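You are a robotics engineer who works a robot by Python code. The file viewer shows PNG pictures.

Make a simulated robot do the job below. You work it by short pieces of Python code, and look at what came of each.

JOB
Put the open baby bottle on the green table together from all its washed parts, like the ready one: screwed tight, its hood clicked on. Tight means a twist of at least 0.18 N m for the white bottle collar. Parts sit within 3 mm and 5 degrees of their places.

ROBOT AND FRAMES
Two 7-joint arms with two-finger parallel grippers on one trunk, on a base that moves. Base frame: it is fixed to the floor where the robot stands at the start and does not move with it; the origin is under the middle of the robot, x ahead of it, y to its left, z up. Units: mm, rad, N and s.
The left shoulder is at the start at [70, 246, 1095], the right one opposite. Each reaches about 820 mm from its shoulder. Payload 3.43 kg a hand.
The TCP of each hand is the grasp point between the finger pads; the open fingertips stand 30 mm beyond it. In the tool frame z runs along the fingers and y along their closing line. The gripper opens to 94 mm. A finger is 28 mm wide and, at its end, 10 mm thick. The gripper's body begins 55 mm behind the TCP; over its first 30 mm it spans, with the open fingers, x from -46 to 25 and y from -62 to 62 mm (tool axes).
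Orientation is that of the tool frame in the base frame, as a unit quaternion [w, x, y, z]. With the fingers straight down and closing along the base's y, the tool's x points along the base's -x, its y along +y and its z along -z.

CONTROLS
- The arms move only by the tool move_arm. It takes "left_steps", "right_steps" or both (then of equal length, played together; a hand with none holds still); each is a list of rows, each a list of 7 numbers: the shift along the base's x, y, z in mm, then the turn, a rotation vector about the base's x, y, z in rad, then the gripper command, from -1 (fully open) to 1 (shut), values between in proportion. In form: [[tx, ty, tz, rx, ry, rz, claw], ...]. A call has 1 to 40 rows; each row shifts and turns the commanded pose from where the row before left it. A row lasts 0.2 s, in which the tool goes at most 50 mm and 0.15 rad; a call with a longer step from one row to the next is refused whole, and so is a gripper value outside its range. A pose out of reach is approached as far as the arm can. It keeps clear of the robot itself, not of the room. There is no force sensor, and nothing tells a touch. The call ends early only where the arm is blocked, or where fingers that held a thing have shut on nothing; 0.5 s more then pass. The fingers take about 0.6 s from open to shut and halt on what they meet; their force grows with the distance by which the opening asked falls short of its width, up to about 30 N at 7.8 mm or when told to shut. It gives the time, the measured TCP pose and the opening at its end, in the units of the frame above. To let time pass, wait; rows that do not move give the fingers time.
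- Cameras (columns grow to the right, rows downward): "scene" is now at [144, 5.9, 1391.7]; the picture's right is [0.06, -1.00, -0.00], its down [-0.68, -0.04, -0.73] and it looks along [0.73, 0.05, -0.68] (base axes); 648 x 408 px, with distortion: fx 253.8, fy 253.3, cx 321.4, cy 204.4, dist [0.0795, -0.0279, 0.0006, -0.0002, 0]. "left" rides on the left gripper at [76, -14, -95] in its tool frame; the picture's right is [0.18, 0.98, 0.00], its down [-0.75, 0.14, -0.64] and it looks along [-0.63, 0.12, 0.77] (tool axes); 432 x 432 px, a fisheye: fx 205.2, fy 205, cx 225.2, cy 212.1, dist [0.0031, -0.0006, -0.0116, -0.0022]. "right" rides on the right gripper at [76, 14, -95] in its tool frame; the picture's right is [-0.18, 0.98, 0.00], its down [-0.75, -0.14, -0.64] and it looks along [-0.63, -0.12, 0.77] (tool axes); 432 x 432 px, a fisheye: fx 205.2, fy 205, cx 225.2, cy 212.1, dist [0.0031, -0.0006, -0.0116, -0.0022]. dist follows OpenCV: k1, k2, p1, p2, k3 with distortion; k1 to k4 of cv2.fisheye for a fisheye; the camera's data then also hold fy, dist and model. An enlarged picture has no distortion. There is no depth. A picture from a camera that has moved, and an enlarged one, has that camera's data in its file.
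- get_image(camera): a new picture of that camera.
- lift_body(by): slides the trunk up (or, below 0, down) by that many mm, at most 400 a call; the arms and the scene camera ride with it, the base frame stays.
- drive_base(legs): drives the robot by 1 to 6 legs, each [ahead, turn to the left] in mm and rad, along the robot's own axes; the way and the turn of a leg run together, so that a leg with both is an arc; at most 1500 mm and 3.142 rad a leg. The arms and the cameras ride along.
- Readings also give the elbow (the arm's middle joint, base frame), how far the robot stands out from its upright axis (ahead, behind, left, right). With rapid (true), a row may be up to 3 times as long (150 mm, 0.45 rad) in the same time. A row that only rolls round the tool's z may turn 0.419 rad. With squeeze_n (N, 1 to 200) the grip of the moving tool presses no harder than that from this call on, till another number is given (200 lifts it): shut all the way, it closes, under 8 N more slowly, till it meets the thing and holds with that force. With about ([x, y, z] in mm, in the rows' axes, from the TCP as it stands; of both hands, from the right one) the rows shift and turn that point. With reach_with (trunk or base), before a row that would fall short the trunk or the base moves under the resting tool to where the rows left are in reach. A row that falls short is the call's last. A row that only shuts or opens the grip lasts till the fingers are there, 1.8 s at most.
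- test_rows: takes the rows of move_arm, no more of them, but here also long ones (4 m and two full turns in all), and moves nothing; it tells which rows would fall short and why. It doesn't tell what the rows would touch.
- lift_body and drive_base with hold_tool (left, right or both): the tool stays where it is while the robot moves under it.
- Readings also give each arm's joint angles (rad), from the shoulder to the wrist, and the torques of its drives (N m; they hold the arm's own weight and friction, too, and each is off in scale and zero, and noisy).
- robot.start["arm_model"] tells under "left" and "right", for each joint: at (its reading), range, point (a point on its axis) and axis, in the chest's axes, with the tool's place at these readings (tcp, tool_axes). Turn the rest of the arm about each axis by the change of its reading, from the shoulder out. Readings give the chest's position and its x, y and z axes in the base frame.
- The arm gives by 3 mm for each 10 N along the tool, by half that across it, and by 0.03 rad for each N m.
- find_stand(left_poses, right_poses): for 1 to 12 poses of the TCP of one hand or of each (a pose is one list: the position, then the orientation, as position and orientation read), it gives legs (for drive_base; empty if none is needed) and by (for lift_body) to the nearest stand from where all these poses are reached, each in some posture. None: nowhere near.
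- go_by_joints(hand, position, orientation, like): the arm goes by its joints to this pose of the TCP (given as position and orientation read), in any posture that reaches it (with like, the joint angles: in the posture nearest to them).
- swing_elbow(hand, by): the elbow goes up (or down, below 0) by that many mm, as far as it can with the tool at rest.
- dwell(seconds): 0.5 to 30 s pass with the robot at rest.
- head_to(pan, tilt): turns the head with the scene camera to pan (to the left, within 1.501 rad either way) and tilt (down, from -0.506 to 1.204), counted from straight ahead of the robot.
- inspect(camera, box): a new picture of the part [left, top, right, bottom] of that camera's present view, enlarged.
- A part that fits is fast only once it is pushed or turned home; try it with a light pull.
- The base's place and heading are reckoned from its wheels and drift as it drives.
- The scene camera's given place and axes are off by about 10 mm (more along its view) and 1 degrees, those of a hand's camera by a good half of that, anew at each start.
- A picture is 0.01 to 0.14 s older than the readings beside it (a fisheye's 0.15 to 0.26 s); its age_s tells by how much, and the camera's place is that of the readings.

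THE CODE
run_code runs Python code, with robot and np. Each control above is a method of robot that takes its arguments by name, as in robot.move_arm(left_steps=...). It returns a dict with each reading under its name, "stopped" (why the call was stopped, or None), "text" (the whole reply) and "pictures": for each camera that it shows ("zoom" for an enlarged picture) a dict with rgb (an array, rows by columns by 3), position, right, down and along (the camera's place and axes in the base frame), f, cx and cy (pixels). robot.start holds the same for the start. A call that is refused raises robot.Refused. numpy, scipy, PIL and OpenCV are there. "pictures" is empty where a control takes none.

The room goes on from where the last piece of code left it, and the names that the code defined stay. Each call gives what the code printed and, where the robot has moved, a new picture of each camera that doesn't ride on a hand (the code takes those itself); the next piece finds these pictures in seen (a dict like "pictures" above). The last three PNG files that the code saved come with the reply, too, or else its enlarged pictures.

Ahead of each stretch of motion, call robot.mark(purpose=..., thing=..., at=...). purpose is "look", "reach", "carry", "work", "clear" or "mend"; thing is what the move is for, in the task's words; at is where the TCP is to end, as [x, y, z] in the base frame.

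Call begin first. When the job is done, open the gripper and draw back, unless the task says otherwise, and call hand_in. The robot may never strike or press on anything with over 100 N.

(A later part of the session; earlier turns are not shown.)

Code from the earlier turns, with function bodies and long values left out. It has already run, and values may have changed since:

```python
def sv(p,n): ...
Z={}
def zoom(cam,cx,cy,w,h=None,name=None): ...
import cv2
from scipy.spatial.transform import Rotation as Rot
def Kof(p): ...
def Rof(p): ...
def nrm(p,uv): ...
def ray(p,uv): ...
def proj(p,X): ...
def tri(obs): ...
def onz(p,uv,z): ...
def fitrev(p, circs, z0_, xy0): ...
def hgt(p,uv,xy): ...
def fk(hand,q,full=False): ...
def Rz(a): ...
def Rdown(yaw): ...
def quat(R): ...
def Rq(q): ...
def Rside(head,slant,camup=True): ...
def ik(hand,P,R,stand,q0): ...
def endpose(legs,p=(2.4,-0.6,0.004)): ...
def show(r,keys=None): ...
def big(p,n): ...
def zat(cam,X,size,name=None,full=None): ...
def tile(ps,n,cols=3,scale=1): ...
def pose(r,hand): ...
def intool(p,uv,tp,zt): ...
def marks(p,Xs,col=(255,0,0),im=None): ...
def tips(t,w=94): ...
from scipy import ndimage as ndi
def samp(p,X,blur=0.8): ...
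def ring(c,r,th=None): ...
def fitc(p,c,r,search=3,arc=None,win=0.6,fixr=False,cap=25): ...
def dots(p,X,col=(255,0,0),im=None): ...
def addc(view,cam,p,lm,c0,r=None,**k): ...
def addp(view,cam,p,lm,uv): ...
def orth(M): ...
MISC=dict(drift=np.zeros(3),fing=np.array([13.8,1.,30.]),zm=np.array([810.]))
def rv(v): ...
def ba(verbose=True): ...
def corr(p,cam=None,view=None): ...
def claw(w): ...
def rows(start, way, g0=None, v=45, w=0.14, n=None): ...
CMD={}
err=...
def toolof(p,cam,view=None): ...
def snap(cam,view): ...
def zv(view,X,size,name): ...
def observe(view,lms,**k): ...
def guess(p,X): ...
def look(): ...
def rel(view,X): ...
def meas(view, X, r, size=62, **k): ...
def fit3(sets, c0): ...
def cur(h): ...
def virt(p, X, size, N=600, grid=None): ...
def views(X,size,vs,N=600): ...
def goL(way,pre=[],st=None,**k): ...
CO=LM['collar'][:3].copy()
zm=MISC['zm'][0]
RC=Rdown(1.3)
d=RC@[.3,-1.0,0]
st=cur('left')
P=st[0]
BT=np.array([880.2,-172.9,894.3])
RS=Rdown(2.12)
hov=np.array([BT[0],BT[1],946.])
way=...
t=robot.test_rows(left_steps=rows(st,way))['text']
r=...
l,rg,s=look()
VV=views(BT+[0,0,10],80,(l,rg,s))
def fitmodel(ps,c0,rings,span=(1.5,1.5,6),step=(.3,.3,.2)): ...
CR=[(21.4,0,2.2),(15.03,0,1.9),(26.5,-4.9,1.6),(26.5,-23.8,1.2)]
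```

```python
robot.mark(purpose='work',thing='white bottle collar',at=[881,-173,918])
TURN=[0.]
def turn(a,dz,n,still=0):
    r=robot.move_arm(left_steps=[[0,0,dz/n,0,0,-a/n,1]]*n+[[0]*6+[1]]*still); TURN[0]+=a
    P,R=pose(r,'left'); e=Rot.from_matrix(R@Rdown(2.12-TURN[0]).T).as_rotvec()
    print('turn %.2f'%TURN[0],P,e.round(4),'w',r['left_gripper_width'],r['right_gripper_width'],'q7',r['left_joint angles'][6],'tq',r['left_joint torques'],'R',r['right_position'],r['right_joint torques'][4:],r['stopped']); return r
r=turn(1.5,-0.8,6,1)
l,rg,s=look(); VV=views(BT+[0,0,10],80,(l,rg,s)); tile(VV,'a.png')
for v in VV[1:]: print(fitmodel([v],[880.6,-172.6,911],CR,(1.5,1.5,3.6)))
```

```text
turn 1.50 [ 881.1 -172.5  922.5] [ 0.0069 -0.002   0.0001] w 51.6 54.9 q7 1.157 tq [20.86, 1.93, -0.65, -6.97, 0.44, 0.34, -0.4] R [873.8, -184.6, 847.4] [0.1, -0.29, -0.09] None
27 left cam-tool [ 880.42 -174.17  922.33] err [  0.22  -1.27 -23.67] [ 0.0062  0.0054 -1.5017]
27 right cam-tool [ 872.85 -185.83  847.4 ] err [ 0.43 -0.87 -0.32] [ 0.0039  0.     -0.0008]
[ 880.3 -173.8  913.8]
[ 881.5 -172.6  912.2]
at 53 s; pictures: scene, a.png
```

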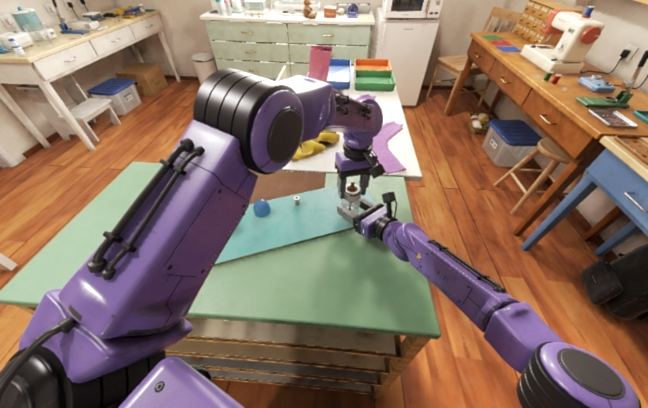

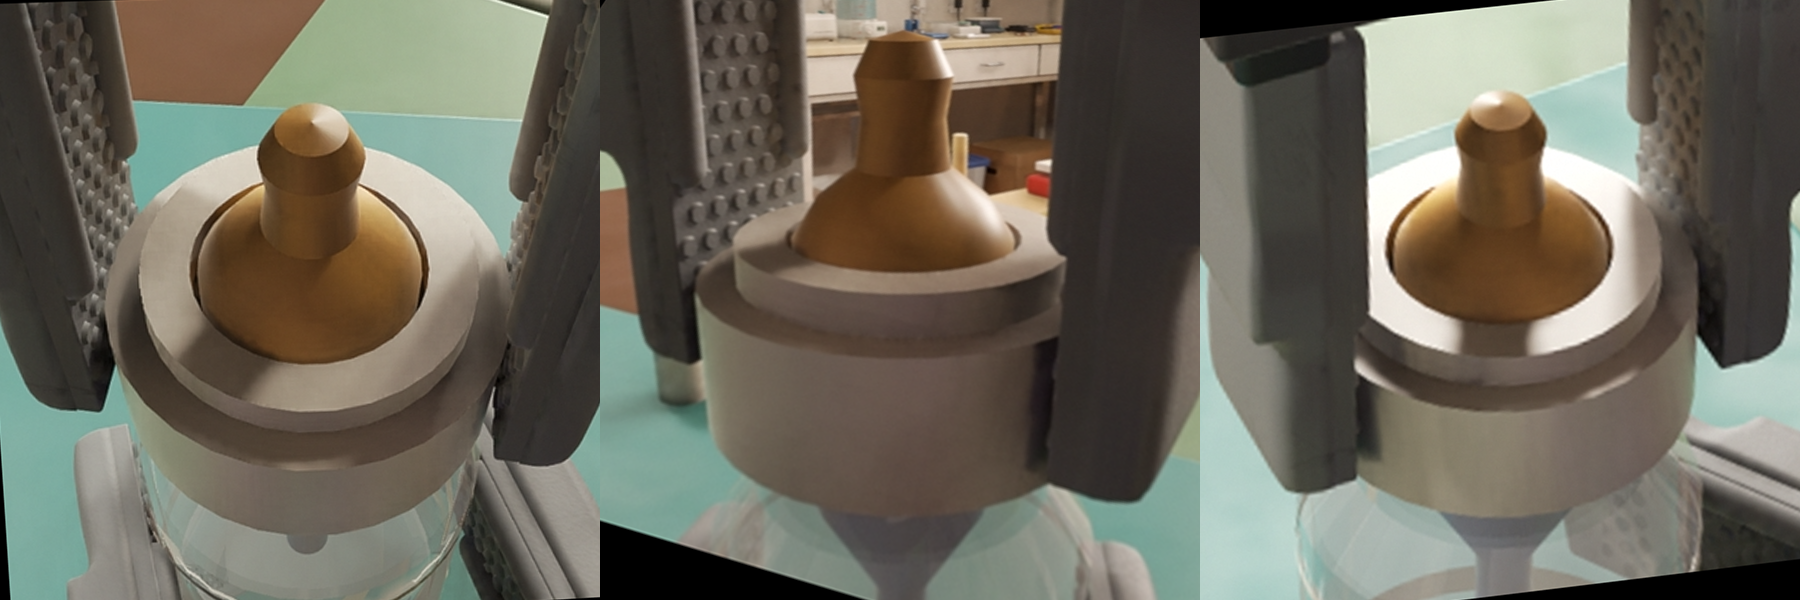

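```python
for k in range(2):
    r=turn(1.0,-0.7,3)
    if r['left_joint torques'][6]<-0.55 or r['stopped']: break
l,rg,s=look(); VV=views(BT+[0,0,10],80,(l,rg,s)); 
for v in VV[1:]: print(fitmodel([v],[880.6,-172.6,910],CR,(1.5,1.5,3.6)))
RB=np.array([693,187,895.]); 
tile(VV+views(RB,110,(rg,s)),'a.png')
```

```text
turn 2.50 [ 881.  -172.3  922. ] [ 0.0032 -0.0047  0.0056] w 51.6 54.9 q7 0.284 tq [19.53, 1.38, 0.18, -6.06, 0.19, 0.26, -0.37] R [873.8, -184.8, 847.3] [0.12, -0.47, 0.02] None
turn 3.50 [ 880.6 -172.5  922. ] [-0.001  -0.0044  0.0061] w 51.6 54.9 q7 -0.581 tq [19.49, 0.58, 2.01, -5.38, 0.13, 0.06, -0.36] R [873.8, -184.8, 847.3] [0.15, -0.52, -0.02] None
28 left cam-tool [ 878.98 -172.2   921.61] err [ -1.22   0.7  -24.39] [-0.0043  0.0018  2.7874]
28 right cam-tool [ 872.86 -185.97  847.4 ] err [ 0.44 -1.01 -0.33] [ 0.0022 -0.0005 -0.0003]
[ 880.3 -173.8  912.8]
[ 879.4 -173.2  913.4]
at 55 s; pictures: scene, a.png
```

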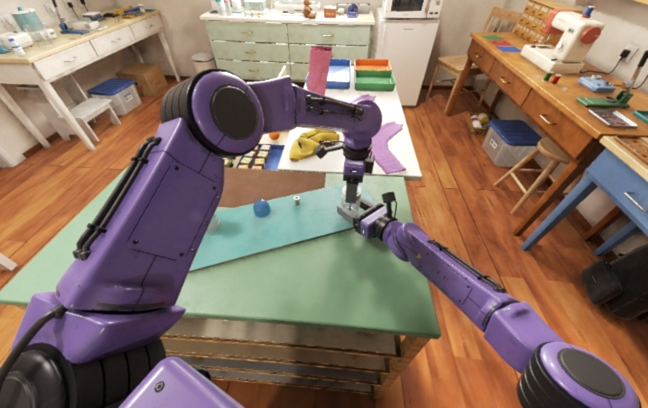

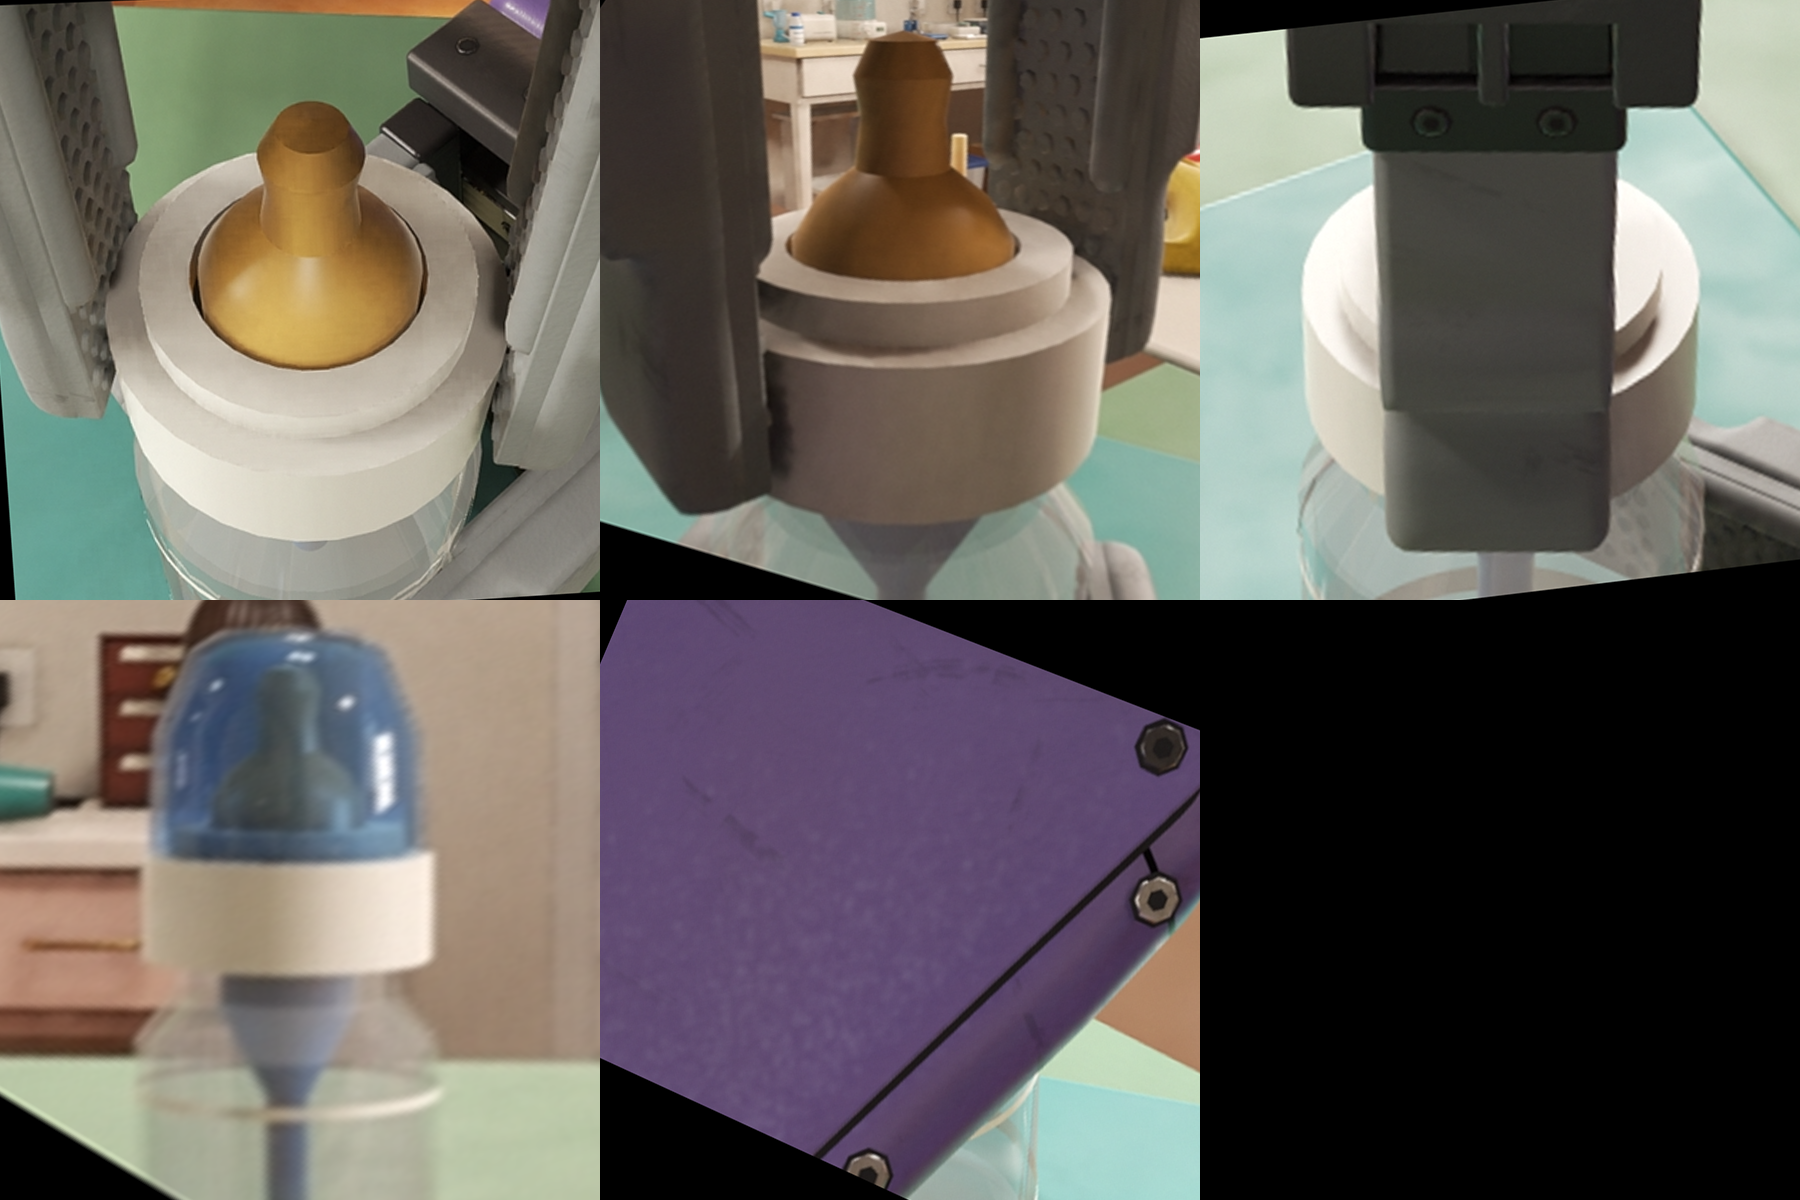

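```python
print([x for x in r['text'].split('\n') if 'allow' in x])
print('tip',hgt(VV[1],(303,32),[880.3,-173.8]))
print(robot.test_rows(left_steps=[[0,0,-.1,0,0,-2.5/7,1]]*7)['text'])
r=turn(2.5,-0.9,7,1); print([x for x in r['text'].split('\n') if 'allow' in x])
l,rg,s=look(); VV=views(BT+[0,0,10],80,(l,rg,s)); 
for v in VV[1:]: print(fitmodel([v],[880.6,-173.2,910],CR,(1.5,1.5,3.6)))
tile(VV,'a.png')
```

```text
["left joints allow a turn about the tool's z of: [2.793, -4.014]"]
tip 938.1
every row is in reach
turn 6.00 [ 881.4 -173.3  920.3] [-0.0007 -0.0019  0.0019] w 51.6 54.9 q7 -2.78 tq [20.92, 0.3, 6.24, -3.47, 0.18, -0.1, -0.46] R [873.3, -185.5, 847.3] [0.18, -0.02, 0.12] None
["left joints allow a turn about the tool's z of: [0.349, -6.283]"]
29 left cam-tool [ 881.01 -173.05  920.38] err [  0.81  -0.15 -25.62] [-0.0025  0.      0.2849]
29 right cam-tool [ 872.82 -186.    847.4 ] err [ 0.4  -1.04 -0.33] [ 0.0027 -0.0029  0.0005]
[ 880.  -173.5  911.6]
[ 882.1 -172.6  909.2]
at 57 s; pictures: scene, a.png
```

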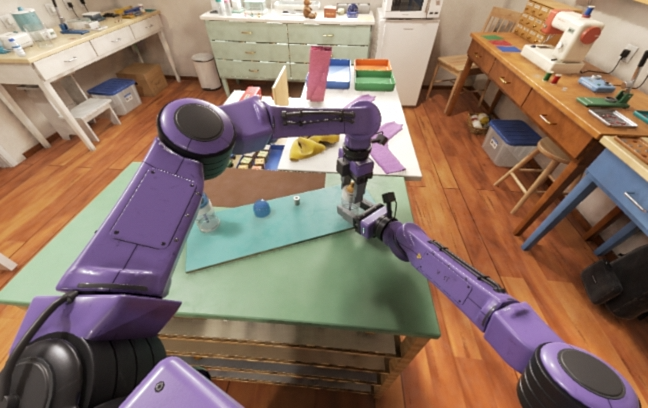

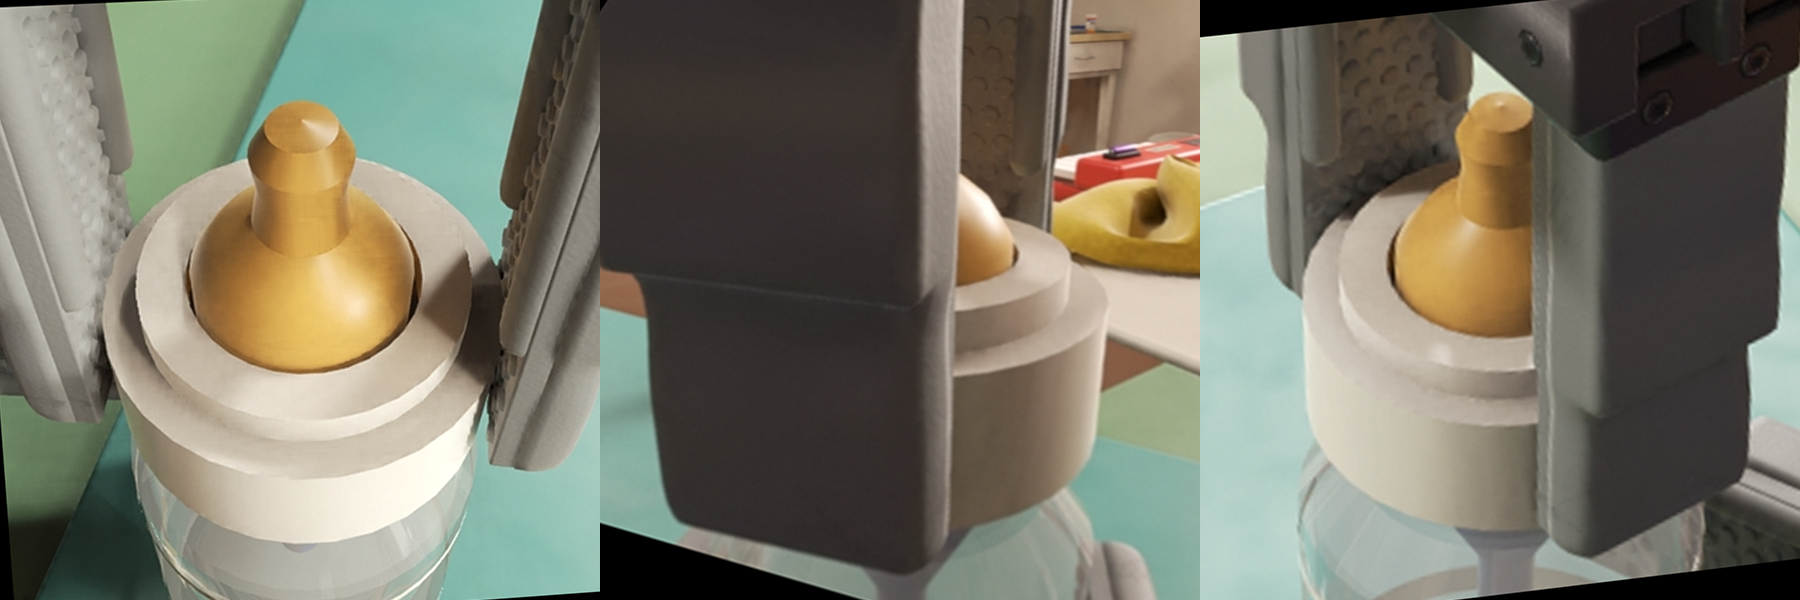

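```python
RB=np.array([692,186.,915.]); v=virt(corr(zv(rg,RB,62,'v')),RB,90,900); 
p=corr(Z['ready'],'scene','S0'); Rd=Rz(MISC['drift'][2]/1000); p['position']=Rd@p['position']+[*MISC['drift'][:2],0]
for k in ('right','down','along'): p[k]=Rd@p[k]
pr0=p
v2=virt(p,RB,90,900); tile([v,v2],'a.png'); VR=[v,v2]
print(fitmodel(VR,[692,186,908],[(26.5,-4.9,1.5),(26.5,-23.8,1.4)],(3,3,4),(.3,.3,.25)))
```

```text
[690.8 186.9 908.5]
at 57 s; pictures: a.png
```

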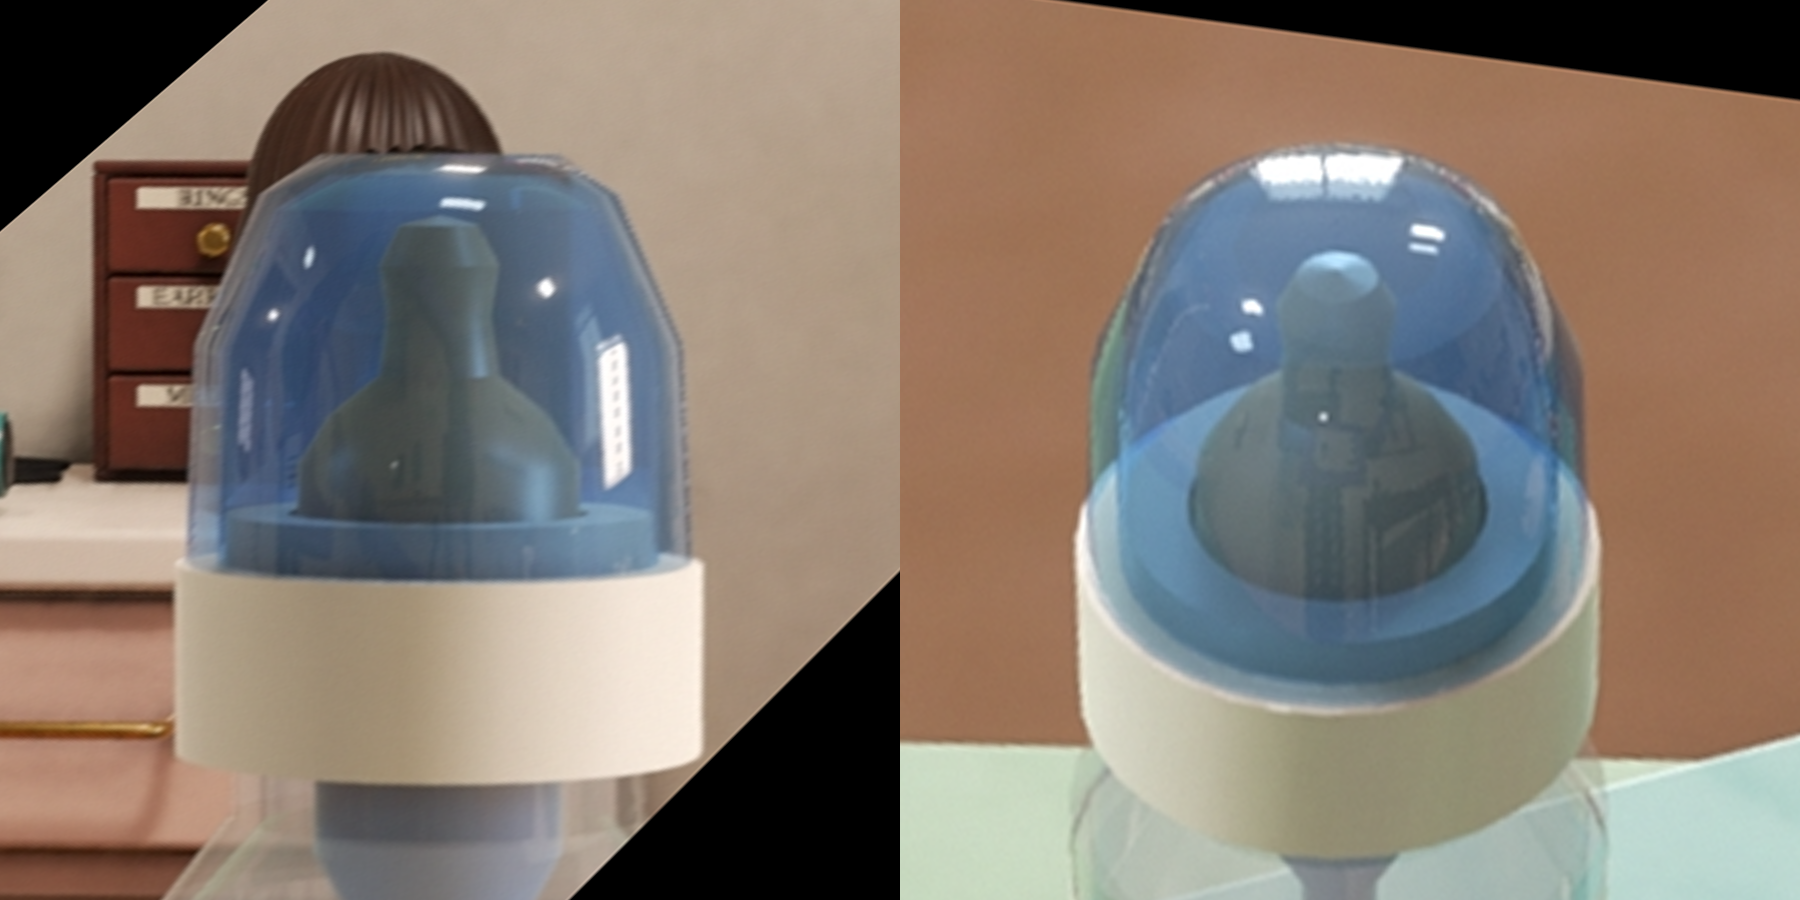

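```python
g=claw(66)
ll=[[0,0,1.5,0,0,0,g],[0]*6+[g]]+[[0,0,0,0,0,0.4,g]]*15+[[0]*6+[g]]
print(robot.test_rows(left_steps=ll)['text'])
r=robot.move_arm(left_steps=ll); TURN[0]=0; CMD['left']=(np.array([880.5,-173.2,920.]),RS); err(r); print(r['left_joint torques'],r['left_joint angles'],r['stopped'])
l,rg,s=look(); m=meas(l,[880.5,-173.2,911.2],21.4,70,cap=10,arc=[(-2.6,.9)]); VV=views(BT+[0,0,10],80,(rg,s)); tile([m[2]]+VV,'a.png')
```

```text
every row is in reach
left pos [ 881.5 -173.3  919.9] err [ 1.  -0.1 -0.1] [ 0.0025 -0.0037 -0.0006] w 65.8
right pos [ 873.7 -185.3  847.3] err [ 1.3 -0.3 -0.4] [ 0.0034 -0.0044 -0.0001] w 54.9
[24.29, 3.51, -5.37, -7.43, 0.28, -0.03, -0.28] [2.189, -0.206, -0.243, 1.134, 0.717, -1.299, 2.496] None
30 left cam-tool [ 880.87 -173.03  919.86] err [ 0.37  0.17 -0.14] [ 0.0003 -0.0011 -0.001 ]
30 right cam-tool [ 874.25 -185.21  846.62] err [ 1.83 -0.25 -1.11] [ 0.0038 -0.0009  0.0003]
L30 on plane [ 881.28 -172.58  911.2 ] D 42.9 by size [ 881.39 -172.73  911.44] q 0.92 tool (array([-0.17, -0.57,  8.66]), array([ 0.01, -0.59,  8.43]))
at 62 s; pictures: scene, a.png
```

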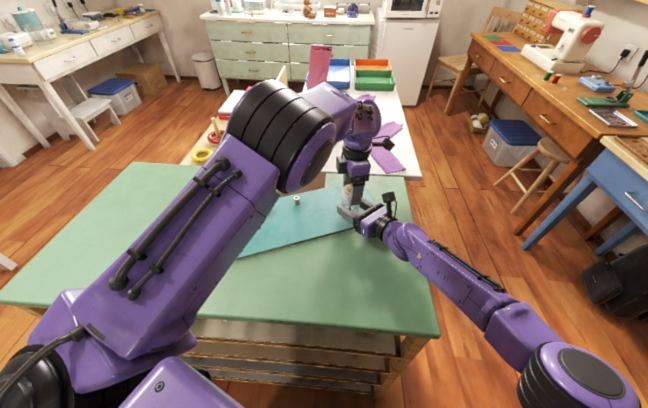

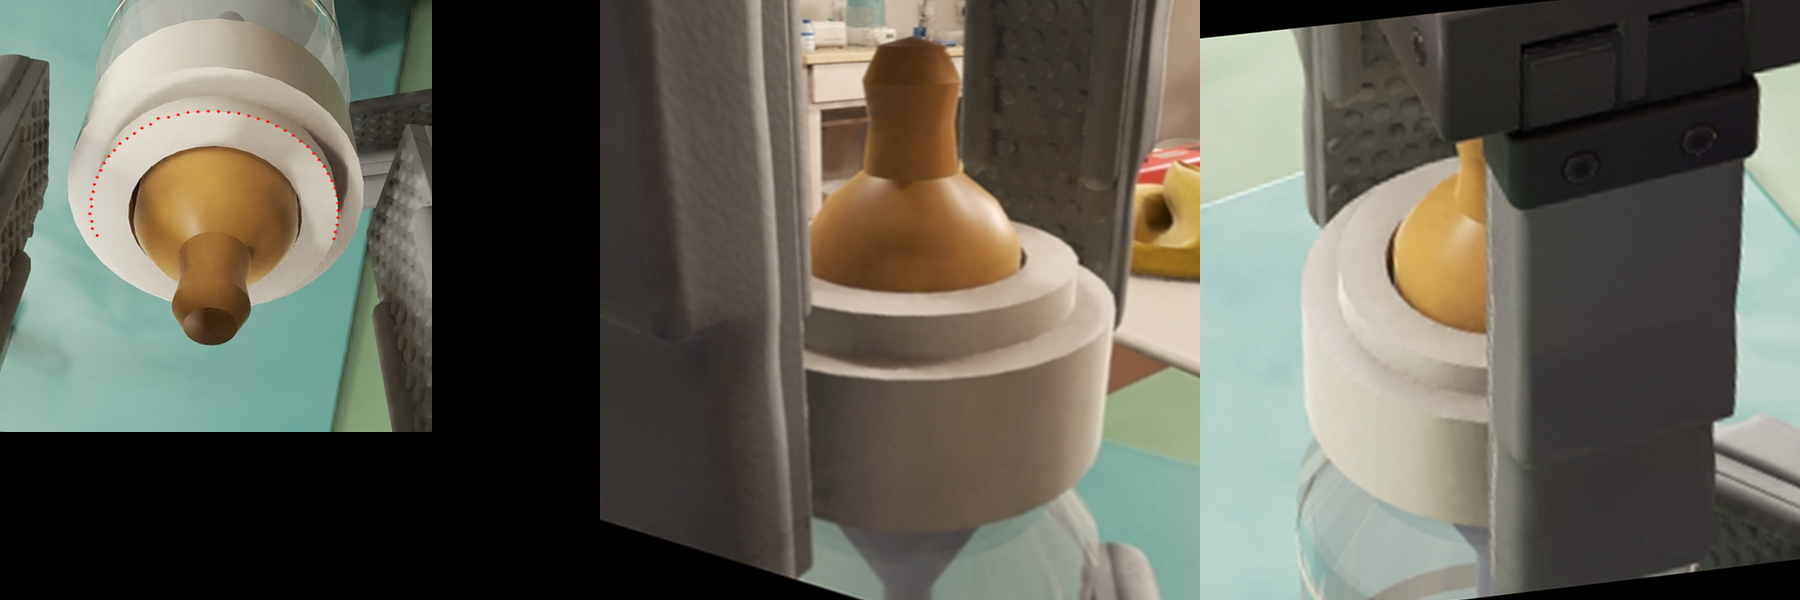

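```python
r=robot.move_arm(left_steps=[[0]*6+[1]],squeeze_n=20); print(r['left_joint torques'])
r=turn(3.2,-2.2,9,1)
l,rg,s=look(); VV=views(BT+[0,0,10],80,(l,rg,s)); 
c=fitmodel([VV[1]],[880.6,-173.2,909],CR,(1.8,1.8,3.)); print(c)
tile(VV,'a.png')
```

```text
[24.05, 2.08, -4.87, -6.62, 0.24, -0.24, -0.36]
turn 3.20 [ 882.2 -172.5  918.5] [ 0.0007 -0.0027 -0.0005] w 51.2 54.9 q7 -0.328 tq [22.8, 0.91, 1.68, -5.82, 0.15, 0.04, -0.37] R [873.5, -185.5, 847.3] [0.14, -0.21, 0.1] None
31 left cam-tool [ 880.25 -172.32  918.87] err [-0.25  0.88 -1.13] [-0.0048 -0.0049  3.083 ]
31 right cam-tool [ 874.1  -185.45  846.61] err [ 1.68 -0.48 -1.12] [ 0.0037 -0.0007 -0.0007]
[ 882.1 -172.6  909. ]
at 65 s; pictures: scene, a.png
```

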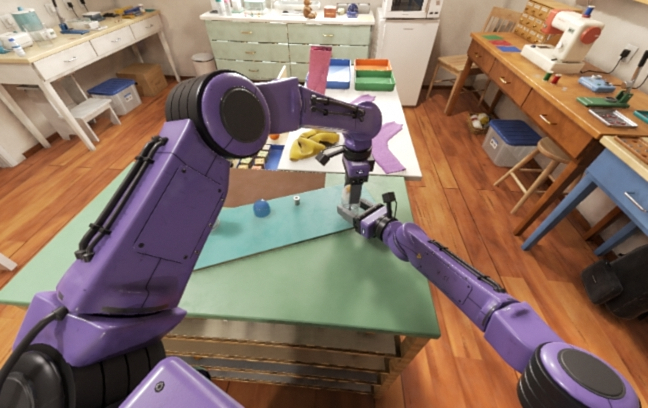

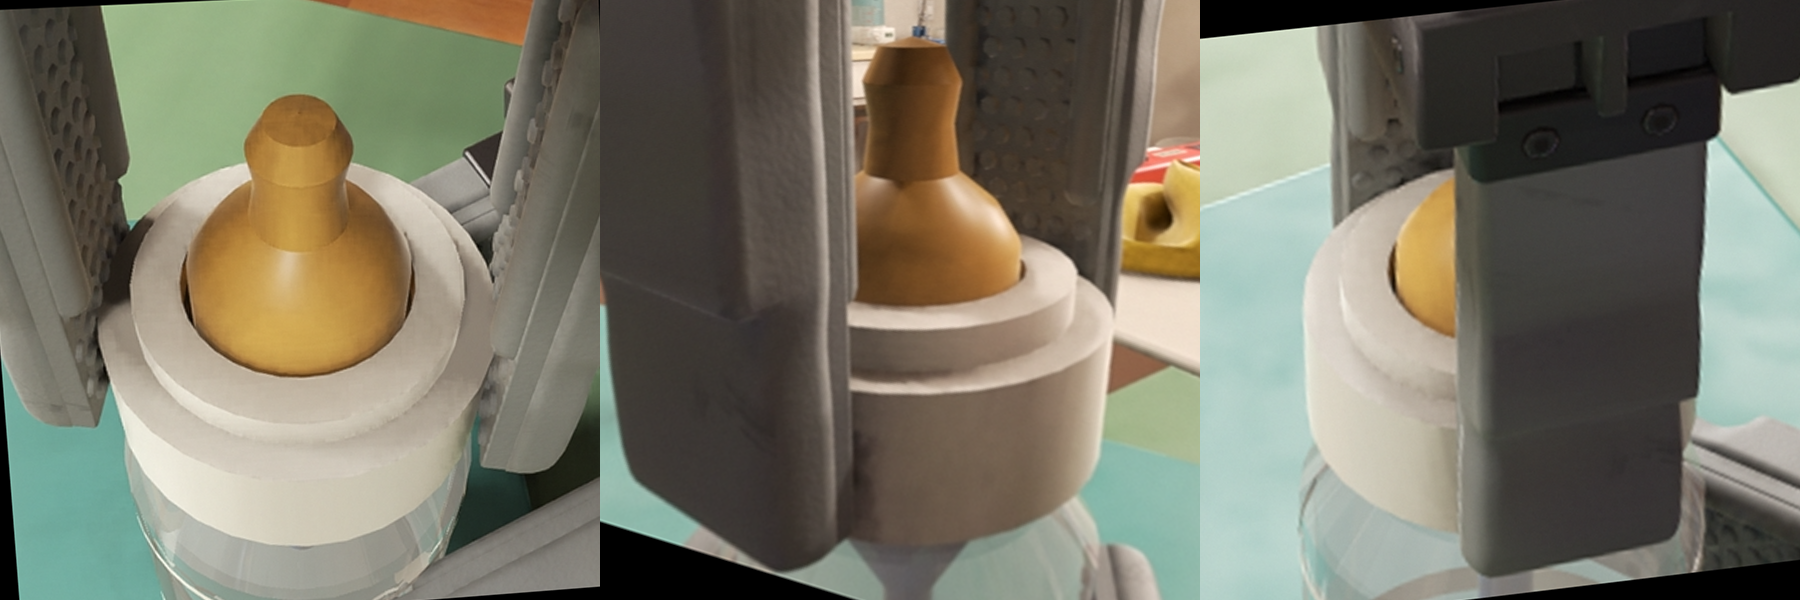

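```python
print('tip',hgt(VV[1],(313,37),c[:2]))
for a in (0.8,0.4,0.4,0.3,0.3,0.3,0.3):
    r=turn(a,-0.5*a,int(np.ceil(a/.4)))
    if r['left_joint torques'][6]<-0.52 or r['stopped']: break
print([x for x in r['text'].split('\n') if 'allow' in x])
l,rg,s=look(); VV=views(BT+[0,0,10],80,(l,rg,s)); 
c=fitmodel([VV[1]],[881.3,-173.2,908.5],CR,(1.8,1.8,3.)); print(c)
tile(VV,'a.png')
```

```text
tip 937.4
turn 4.00 [ 881.9 -172.4  918.2] [ 0.0047 -0.0065 -0.0046] w 51.2 54.9 q7 -1.007 tq [22.74, -0.27, 4.22, -5.04, 0.49, -0.44, -0.43] R [873.3, -185.5, 847.3] [0.18, 0.05, 0.18] None
turn 4.40 [ 880.6 -172.9  918.1] [ 0.0017 -0.0036 -0.0014] w 51.2 54.9 q7 -1.358 tq [22.19, 0.26, 5.47, -4.85, 0.79, -0.34, -0.39] R [873.3, -185.5, 847.3] [0.18, 0.14, 0.08] None
turn 4.80 [ 880.8 -172.9  917.9] [-0.0015 -0.0024  0.0007] w 51.2 54.9 q7 -1.712 tq [21.46, 0.34, 5.34, -4.46, 0.41, -0.02, -0.37] R [873.3, -185.5, 847.2] [0.19, -0.18, 0.03] None
turn 5.10 [ 880.8 -172.9  917.7] [-0.002  -0.0002 -0.0034] w 51.2 54.9 q7 -1.984 tq [21.99, -0.18, 5.39, -4.89, 0.46, -0.13, -0.42] R [873.3, -185.5, 847.3] [0.2, -0.18, 0.07] None
turn 5.40 [ 880.5 -172.5  917.7] [-0.0023 -0.0039  0.0004] w 51.2 54.9 q7 -2.251 tq [23.37, -0.63, 6.48, -4.99, 0.3, -0.37, -0.35] R [873.1, -185.3, 847.3] [0.3, 0.05, 0.14] None
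turn 5.70 [ 881.  -172.4  917.6] [-0.002   0.0004  0.0028] w 51.2 54.9 q7 -2.508 tq [23.14, -1.53, 7.36, -3.8, 0.69, -0.32, -0.36] R [873.4, -185.4, 847.3] [0.19, 0.2, 0.08] None
turn 6.00 [ 880.9 -172.4  917.5] [-0.0007 -0.0019  0.0019] w 51.2 54.9 q7 -2.784 tq [23.2, -0.63, 7.48, -3.61, 0.62, -0.27, -0.37] R [873.3, -185.4, 847.3] [0.24, 0.15, 0.09] None
["left joints allow a turn about the tool's z of: [0.349, -6.283]"]
32 left cam-tool [ 880.7  -172.72  917.28] err [ 0.2   0.48 -2.72] [-0.0015 -0.0009  0.2845]
32 right cam-tool [ 873.91 -185.37  846.69] err [ 1.49 -0.41 -1.04] [ 0.003  -0.0018  0.0007]
[ 881.9 -172.3  907.5]
at 71 s; pictures: scene, a.png
```

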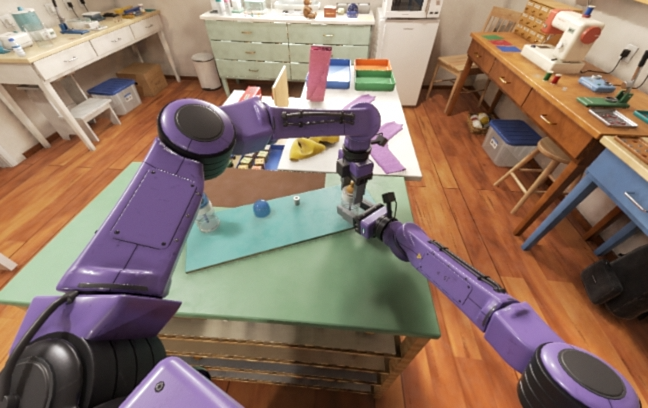

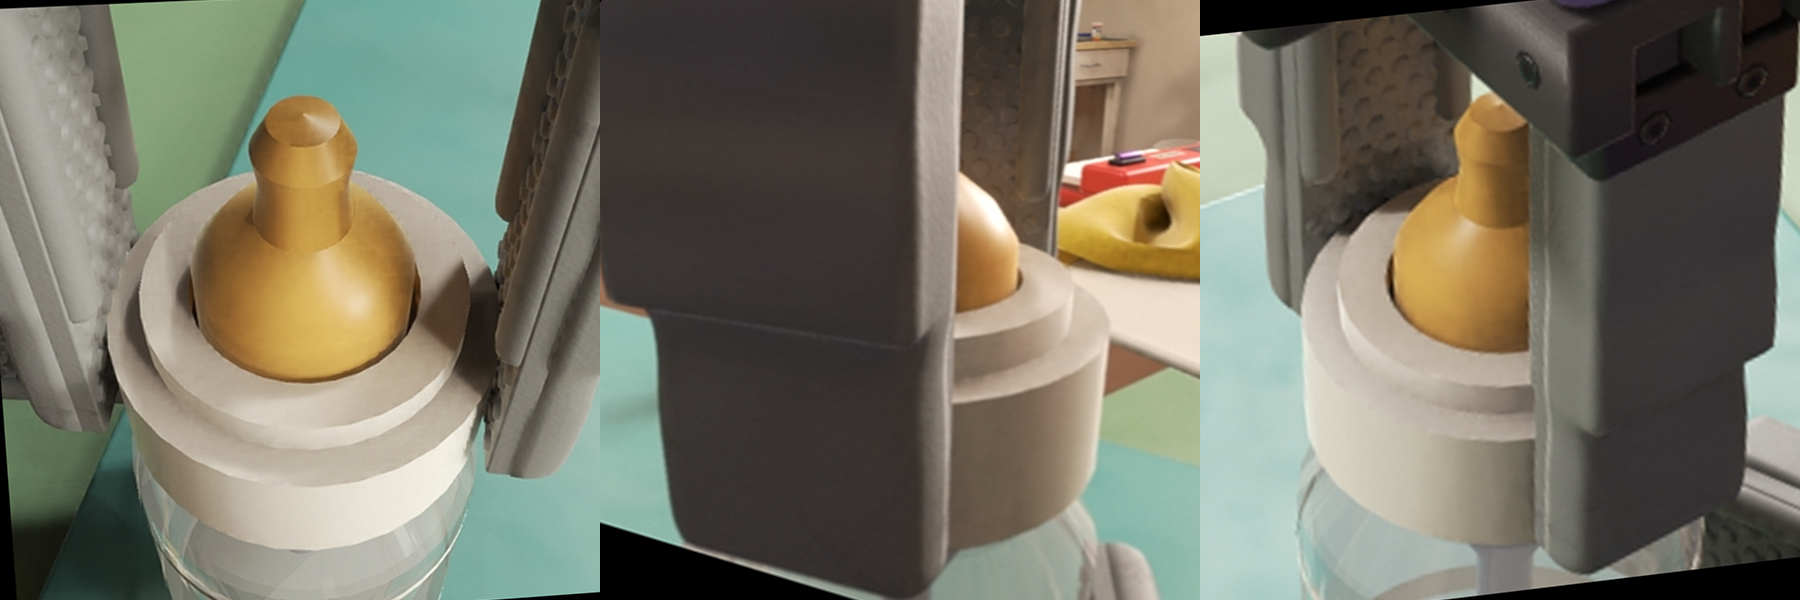

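```python
ll=[[0,0,0.5,0,0,0,g],[0]*6+[g]]+[[0,0,0,0,0,0.4,g]]*6+[[0]*6+[g]]
r=robot.move_arm(left_steps=ll); TURN[0]-=2.4; print(r['left_position'],r['left_joint torques'],r['stopped'])
l,rg,s=look(); a0=2.12-TURN[0]+.18+np.pi
m=meas(l,[881,-172.8,908.3],21.4,70,cap=10,arc=[(a0-1.7,a0+1.7)]); tile([m[2]]+views(BT+[0,0,10],80,(rg,s)),'a.png')
```

```text
[879.5, -170.8, 917.9] [23.88, 0.06, 2.84, -6.95, 0.16, -0.09, -0.33] None
33 left cam-tool [ 880.37 -172.84  916.93] err [-0.13  0.36 -3.07] [-0.0059 -0.0027  2.682 ]
33 right cam-tool [ 874.32 -185.34  846.69] err [ 1.9  -0.38 -1.04] [ 0.0034 -0.0007  0.0004]
L33 on plane [ 880.44 -168.79  908.3 ] D 40.87 by size [ 881.2  -172.21  903.53] q 0.79 tool (array([4.02, 0.39, 8.63]), array([ 0.55,  0.83, 13.4 ]))
at 74 s; pictures: scene, a.png
```

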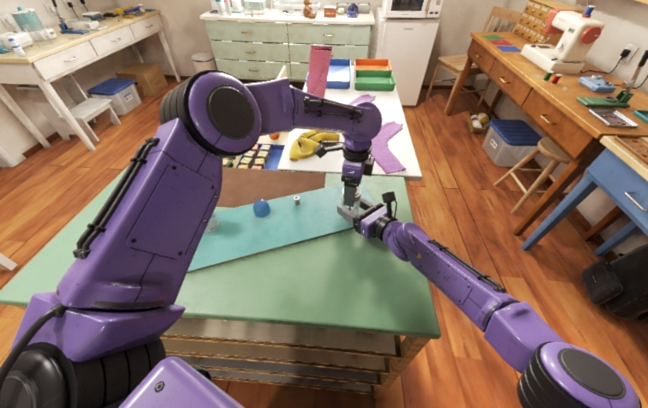

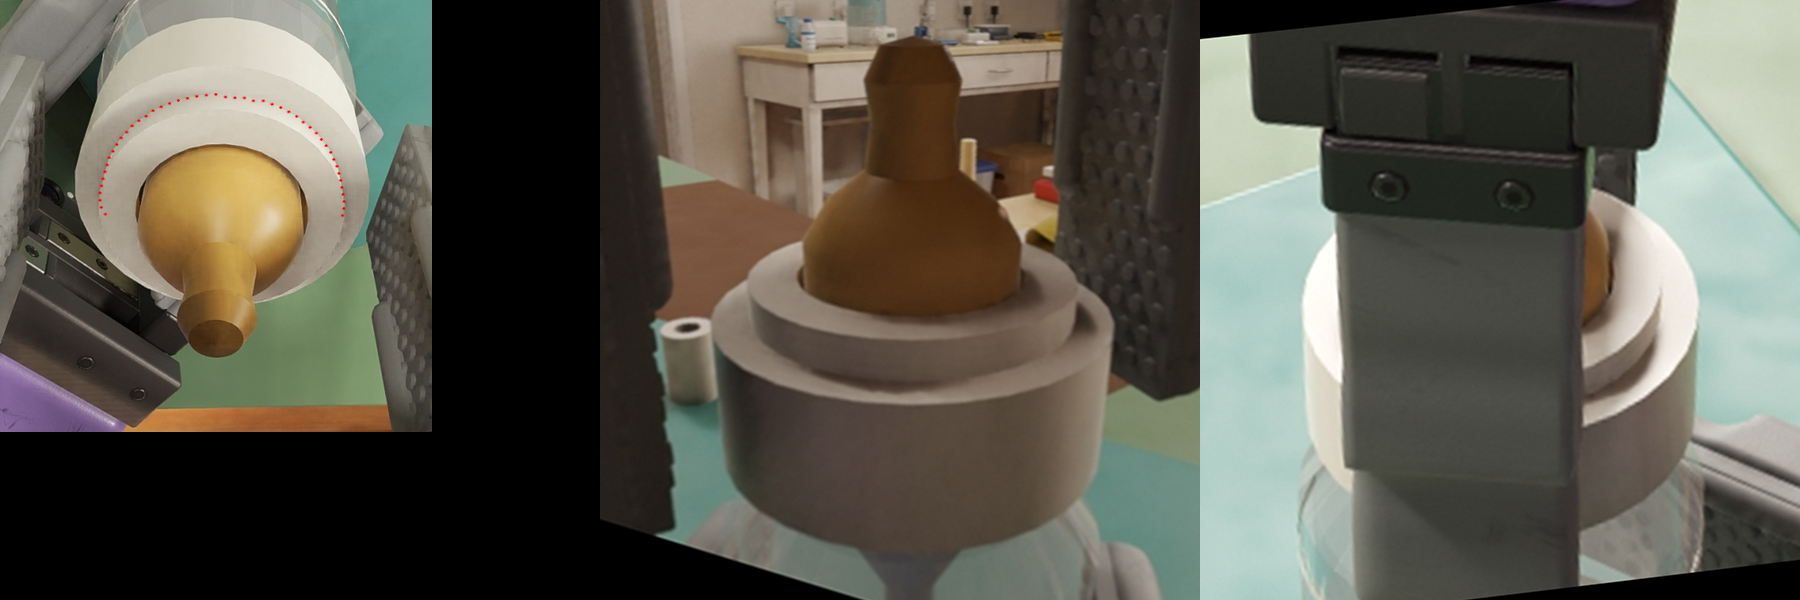

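```python
r=robot.move_arm(left_steps=[[0]*6+[1]],squeeze_n=20); print(r['left_joint torques'])
for k in range(8):
    a=0.2 if r['left_joint torques'][6]>-0.48 else 0.1
    r=turn(a,-0.5*a,1)
    if r['left_joint torques'][6]<-0.72 or r['stopped']: break
l,rg,s=look(); VV=views(BT+[0,0,10],80,(l,rg,s)); 
c=fitmodel([VV[1]],[881.3,-173.2,908.5],CR,(1.8,1.8,3.)); print(c)
tile(VV,'a.png')
```

```text
[23.66, 0.32, 3.02, -7.1, 0.22, -0.11, -0.39]
turn 3.80 [ 879.9 -170.6  917.8] [ 0.0012 -0.0043 -0.0012] w 52.0 54.9 q7 -0.836 tq [23.89, -0.8, 3.09, -6.05, 0.28, -0.11, -0.38] R [873.4, -185.3, 847.3] [0.1, 0.0, 0.09] None
turn 4.00 [ 880.  -170.5  917.6] [-0.0021 -0.004  -0.0018] w 52.0 54.9 q7 -1.014 tq [23.29, -0.13, 3.81, -6.16, 0.18, -0.37, -0.29] R [873.4, -185.3, 847.3] [0.23, -0.07, 0.13] None
turn 4.20 [ 880.1 -172.7  916.9] [0.     0.     0.0035] w 52.0 54.9 q7 -1.185 tq [23.97, 0.38, 5.14, -5.47, 0.4, -0.35, -0.48] R [873.4, -185.4, 847.3] [0.12, -0.06, 0.02] None
turn 4.30 [ 879.8 -172.9  916.9] [-0.0027  0.0008  0.0033] w 51.3 54.9 q7 -1.272 tq [23.2, 0.66, 4.23, -5.84, 0.03, -0.41, -0.53] R [873.4, -185.3, 847.3] [0.15, -0.16, 0.16] None
turn 4.40 [ 880.  -172.9  916.8] [-0.0018 -0.0008  0.0094] w 51.3 54.9 q7 -1.356 tq [23.63, 0.34, 4.8, -5.37, -0.07, -0.39, -0.71] R [873.6, -185.3, 847.3] [0.0, -0.39, 0.09] None
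turn 4.50 [ 880.3 -173.1  916.7] [-0.0045  0.0004  0.018 ] w 51.3 55.5 q7 -1.436 tq [22.05, 0.05, 4.44, -4.66, -0.03, -0.52, -0.84] R [874.3, -185.3, 846.9] [0.04, -0.55, 0.05] None
34 left cam-tool [ 879.66 -172.4   917.69] err [-0.84  0.8  -2.31] [-0.0026  0.0026  1.8031]
34 right cam-tool [ 873.29 -186.24  846.93] err [ 0.86 -1.27 -0.8 ] [ 0.0032 -0.0026 -0.013 ]
[ 880.7 -174.1  907.9]
at 80 s; pictures: scene, a.png
```

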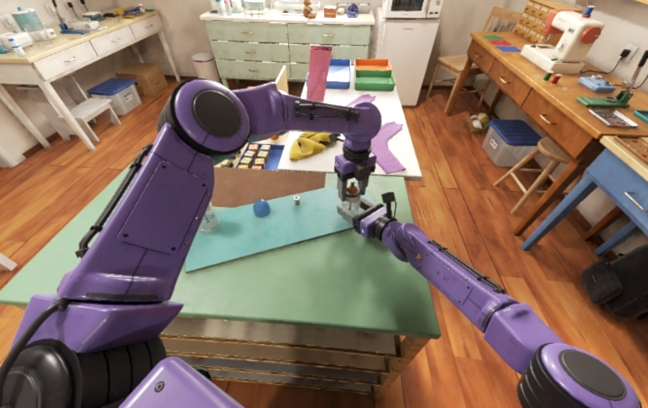

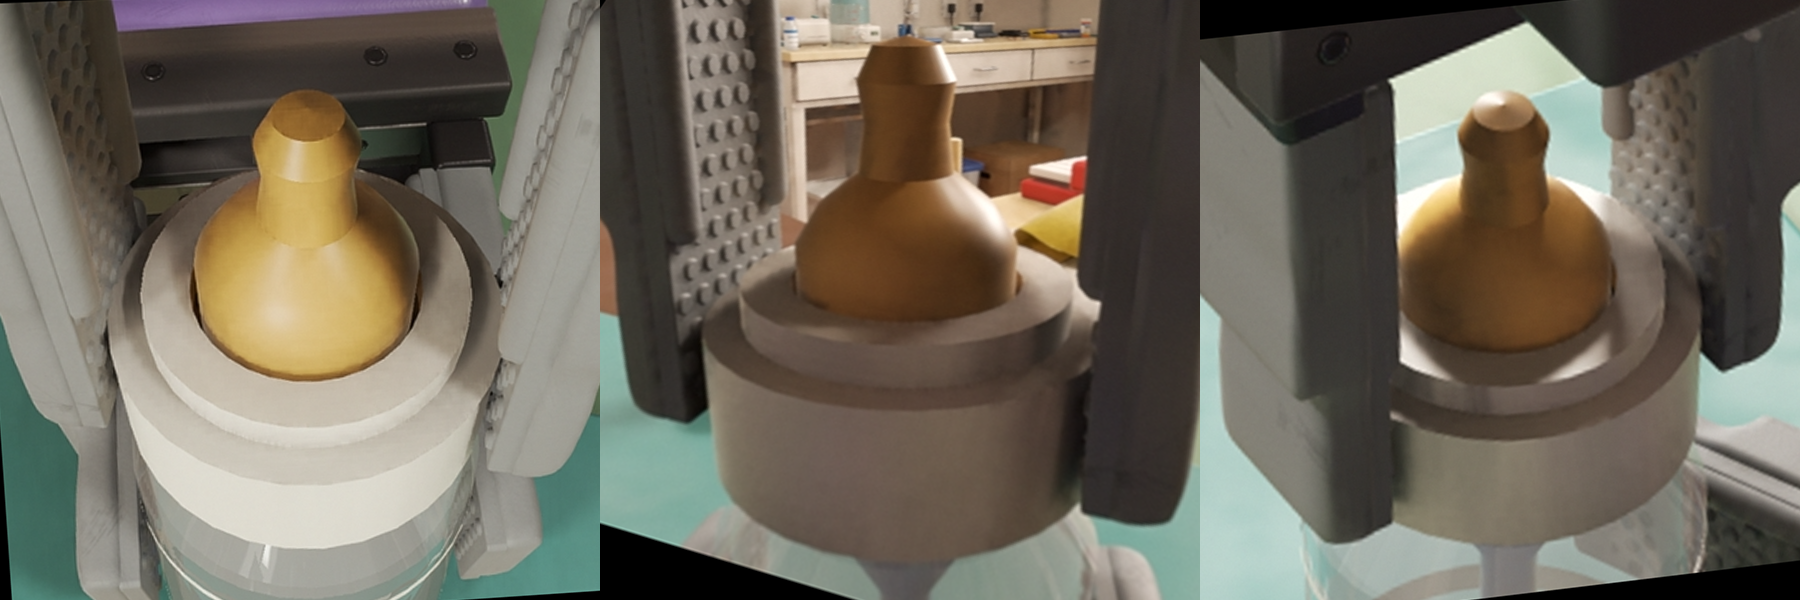

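```python
m=meas(s,[792,73,zm],25.1,80,search=3); HO=m[0].copy(); HO[2]=zm
RH=Rdown(-2.38)
robot.mark(purpose='clear',thing='white bottle collar',at=[880,-173,980])
r=robot.move_arm(left_steps=[[0,0,0,0,0,0,claw(70)]]); err(r)
st=cur('left'); P=st[0]; gH=HO+[0,0,7+29.8]
way=[(P+[0,0,55],RH,claw(70),28),(P+[-8,22,70],RH,claw(70)),(gH+[10,-28,105],RH,claw(70)),(gH+[0,0,65],RH,claw(70),48),(gH+[0,0,36],RH,claw(70),16)]
t=robot.test_rows(left_steps=rows(st,way+[(gH,RH,0)]))['text']; print(t); assert t=='every row is in reach'
robot.mark(purpose='reach',thing='hood',at=gH.round().tolist())
r=goL(way); print(r['left_elbow'])
l,rg,s=look()
m=[meas(l,HO,25.1,80),meas(s,HO,25.1,80)]
tile([x[2] for x in m],'a.png',3)
VV=views(BT+[0,0,15],80,(rg,s)); tile(VV,'b.png')
for v in VV: print(fitmodel([v],[881.3,-173.2,908.3],CR,(1.8,1.8,1.)))
```

```text
S34 on plane [793.3   76.62 809.3 ] D 50.42 by size [791.41  75.05 811.79] q 0.59 tool 
left pos [ 881.8 -173.9  916.9] err [ 1.3 -0.7 -3.1] [-0.004   0.0022  1.7841] w 70.4
right pos [ 874.  -185.1  847. ] err [ 1.6 -0.1 -0.7] [ 0.0028 -0.0029  0.0029] w 55.2
every row is in reach
rows 13 stopped None chest [224.2, -299.3, 1094.6] q [2.452, 1.021, 0.297, 1.573, -0.733, -1.347, -1.674] tq [16.75, -10.54, 7.55, -3.57, 0.07, 0.08, -0.3]
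left pos [793.3  78.6 883. ] err [-0.   2.   0.9] [ 0.0011  0.0026 -0.001 ] w 70.4
right pos [ 873.8 -185.   846.9] err [ 1.4 -0.  -0.8] [ 0.0028 -0.0029  0.0029] w 55.2
[490.9, 151.4, 1201.5]
35 left cam-tool [792.63  78.53 881.55] err [-0.67  1.92 -0.55] [-0.0016  0.0011 -0.0022]
35 right cam-tool [ 873.06 -185.26  846.86] err [ 0.64 -0.3  -0.87] [ 0.004  -0.0018  0.0013]
L35 on plane [794.19  78.94 809.3 ] D 50.08 by size [794.07  78.8  808.9 ] q 0.71 tool (array([ 1.56,  0.75, 72.25]), array([ 1.37,  0.77, 72.65]))
S35 on plane [793.5   76.66 809.3 ] D 50.77 by size [788.62  72.63 815.76] q 0.61 tool 
[ 880.4 -172.9  907.7]
[ 879.8 -172.9  908.3]
at 83 s; pictures: scene, a.png, b.png
```

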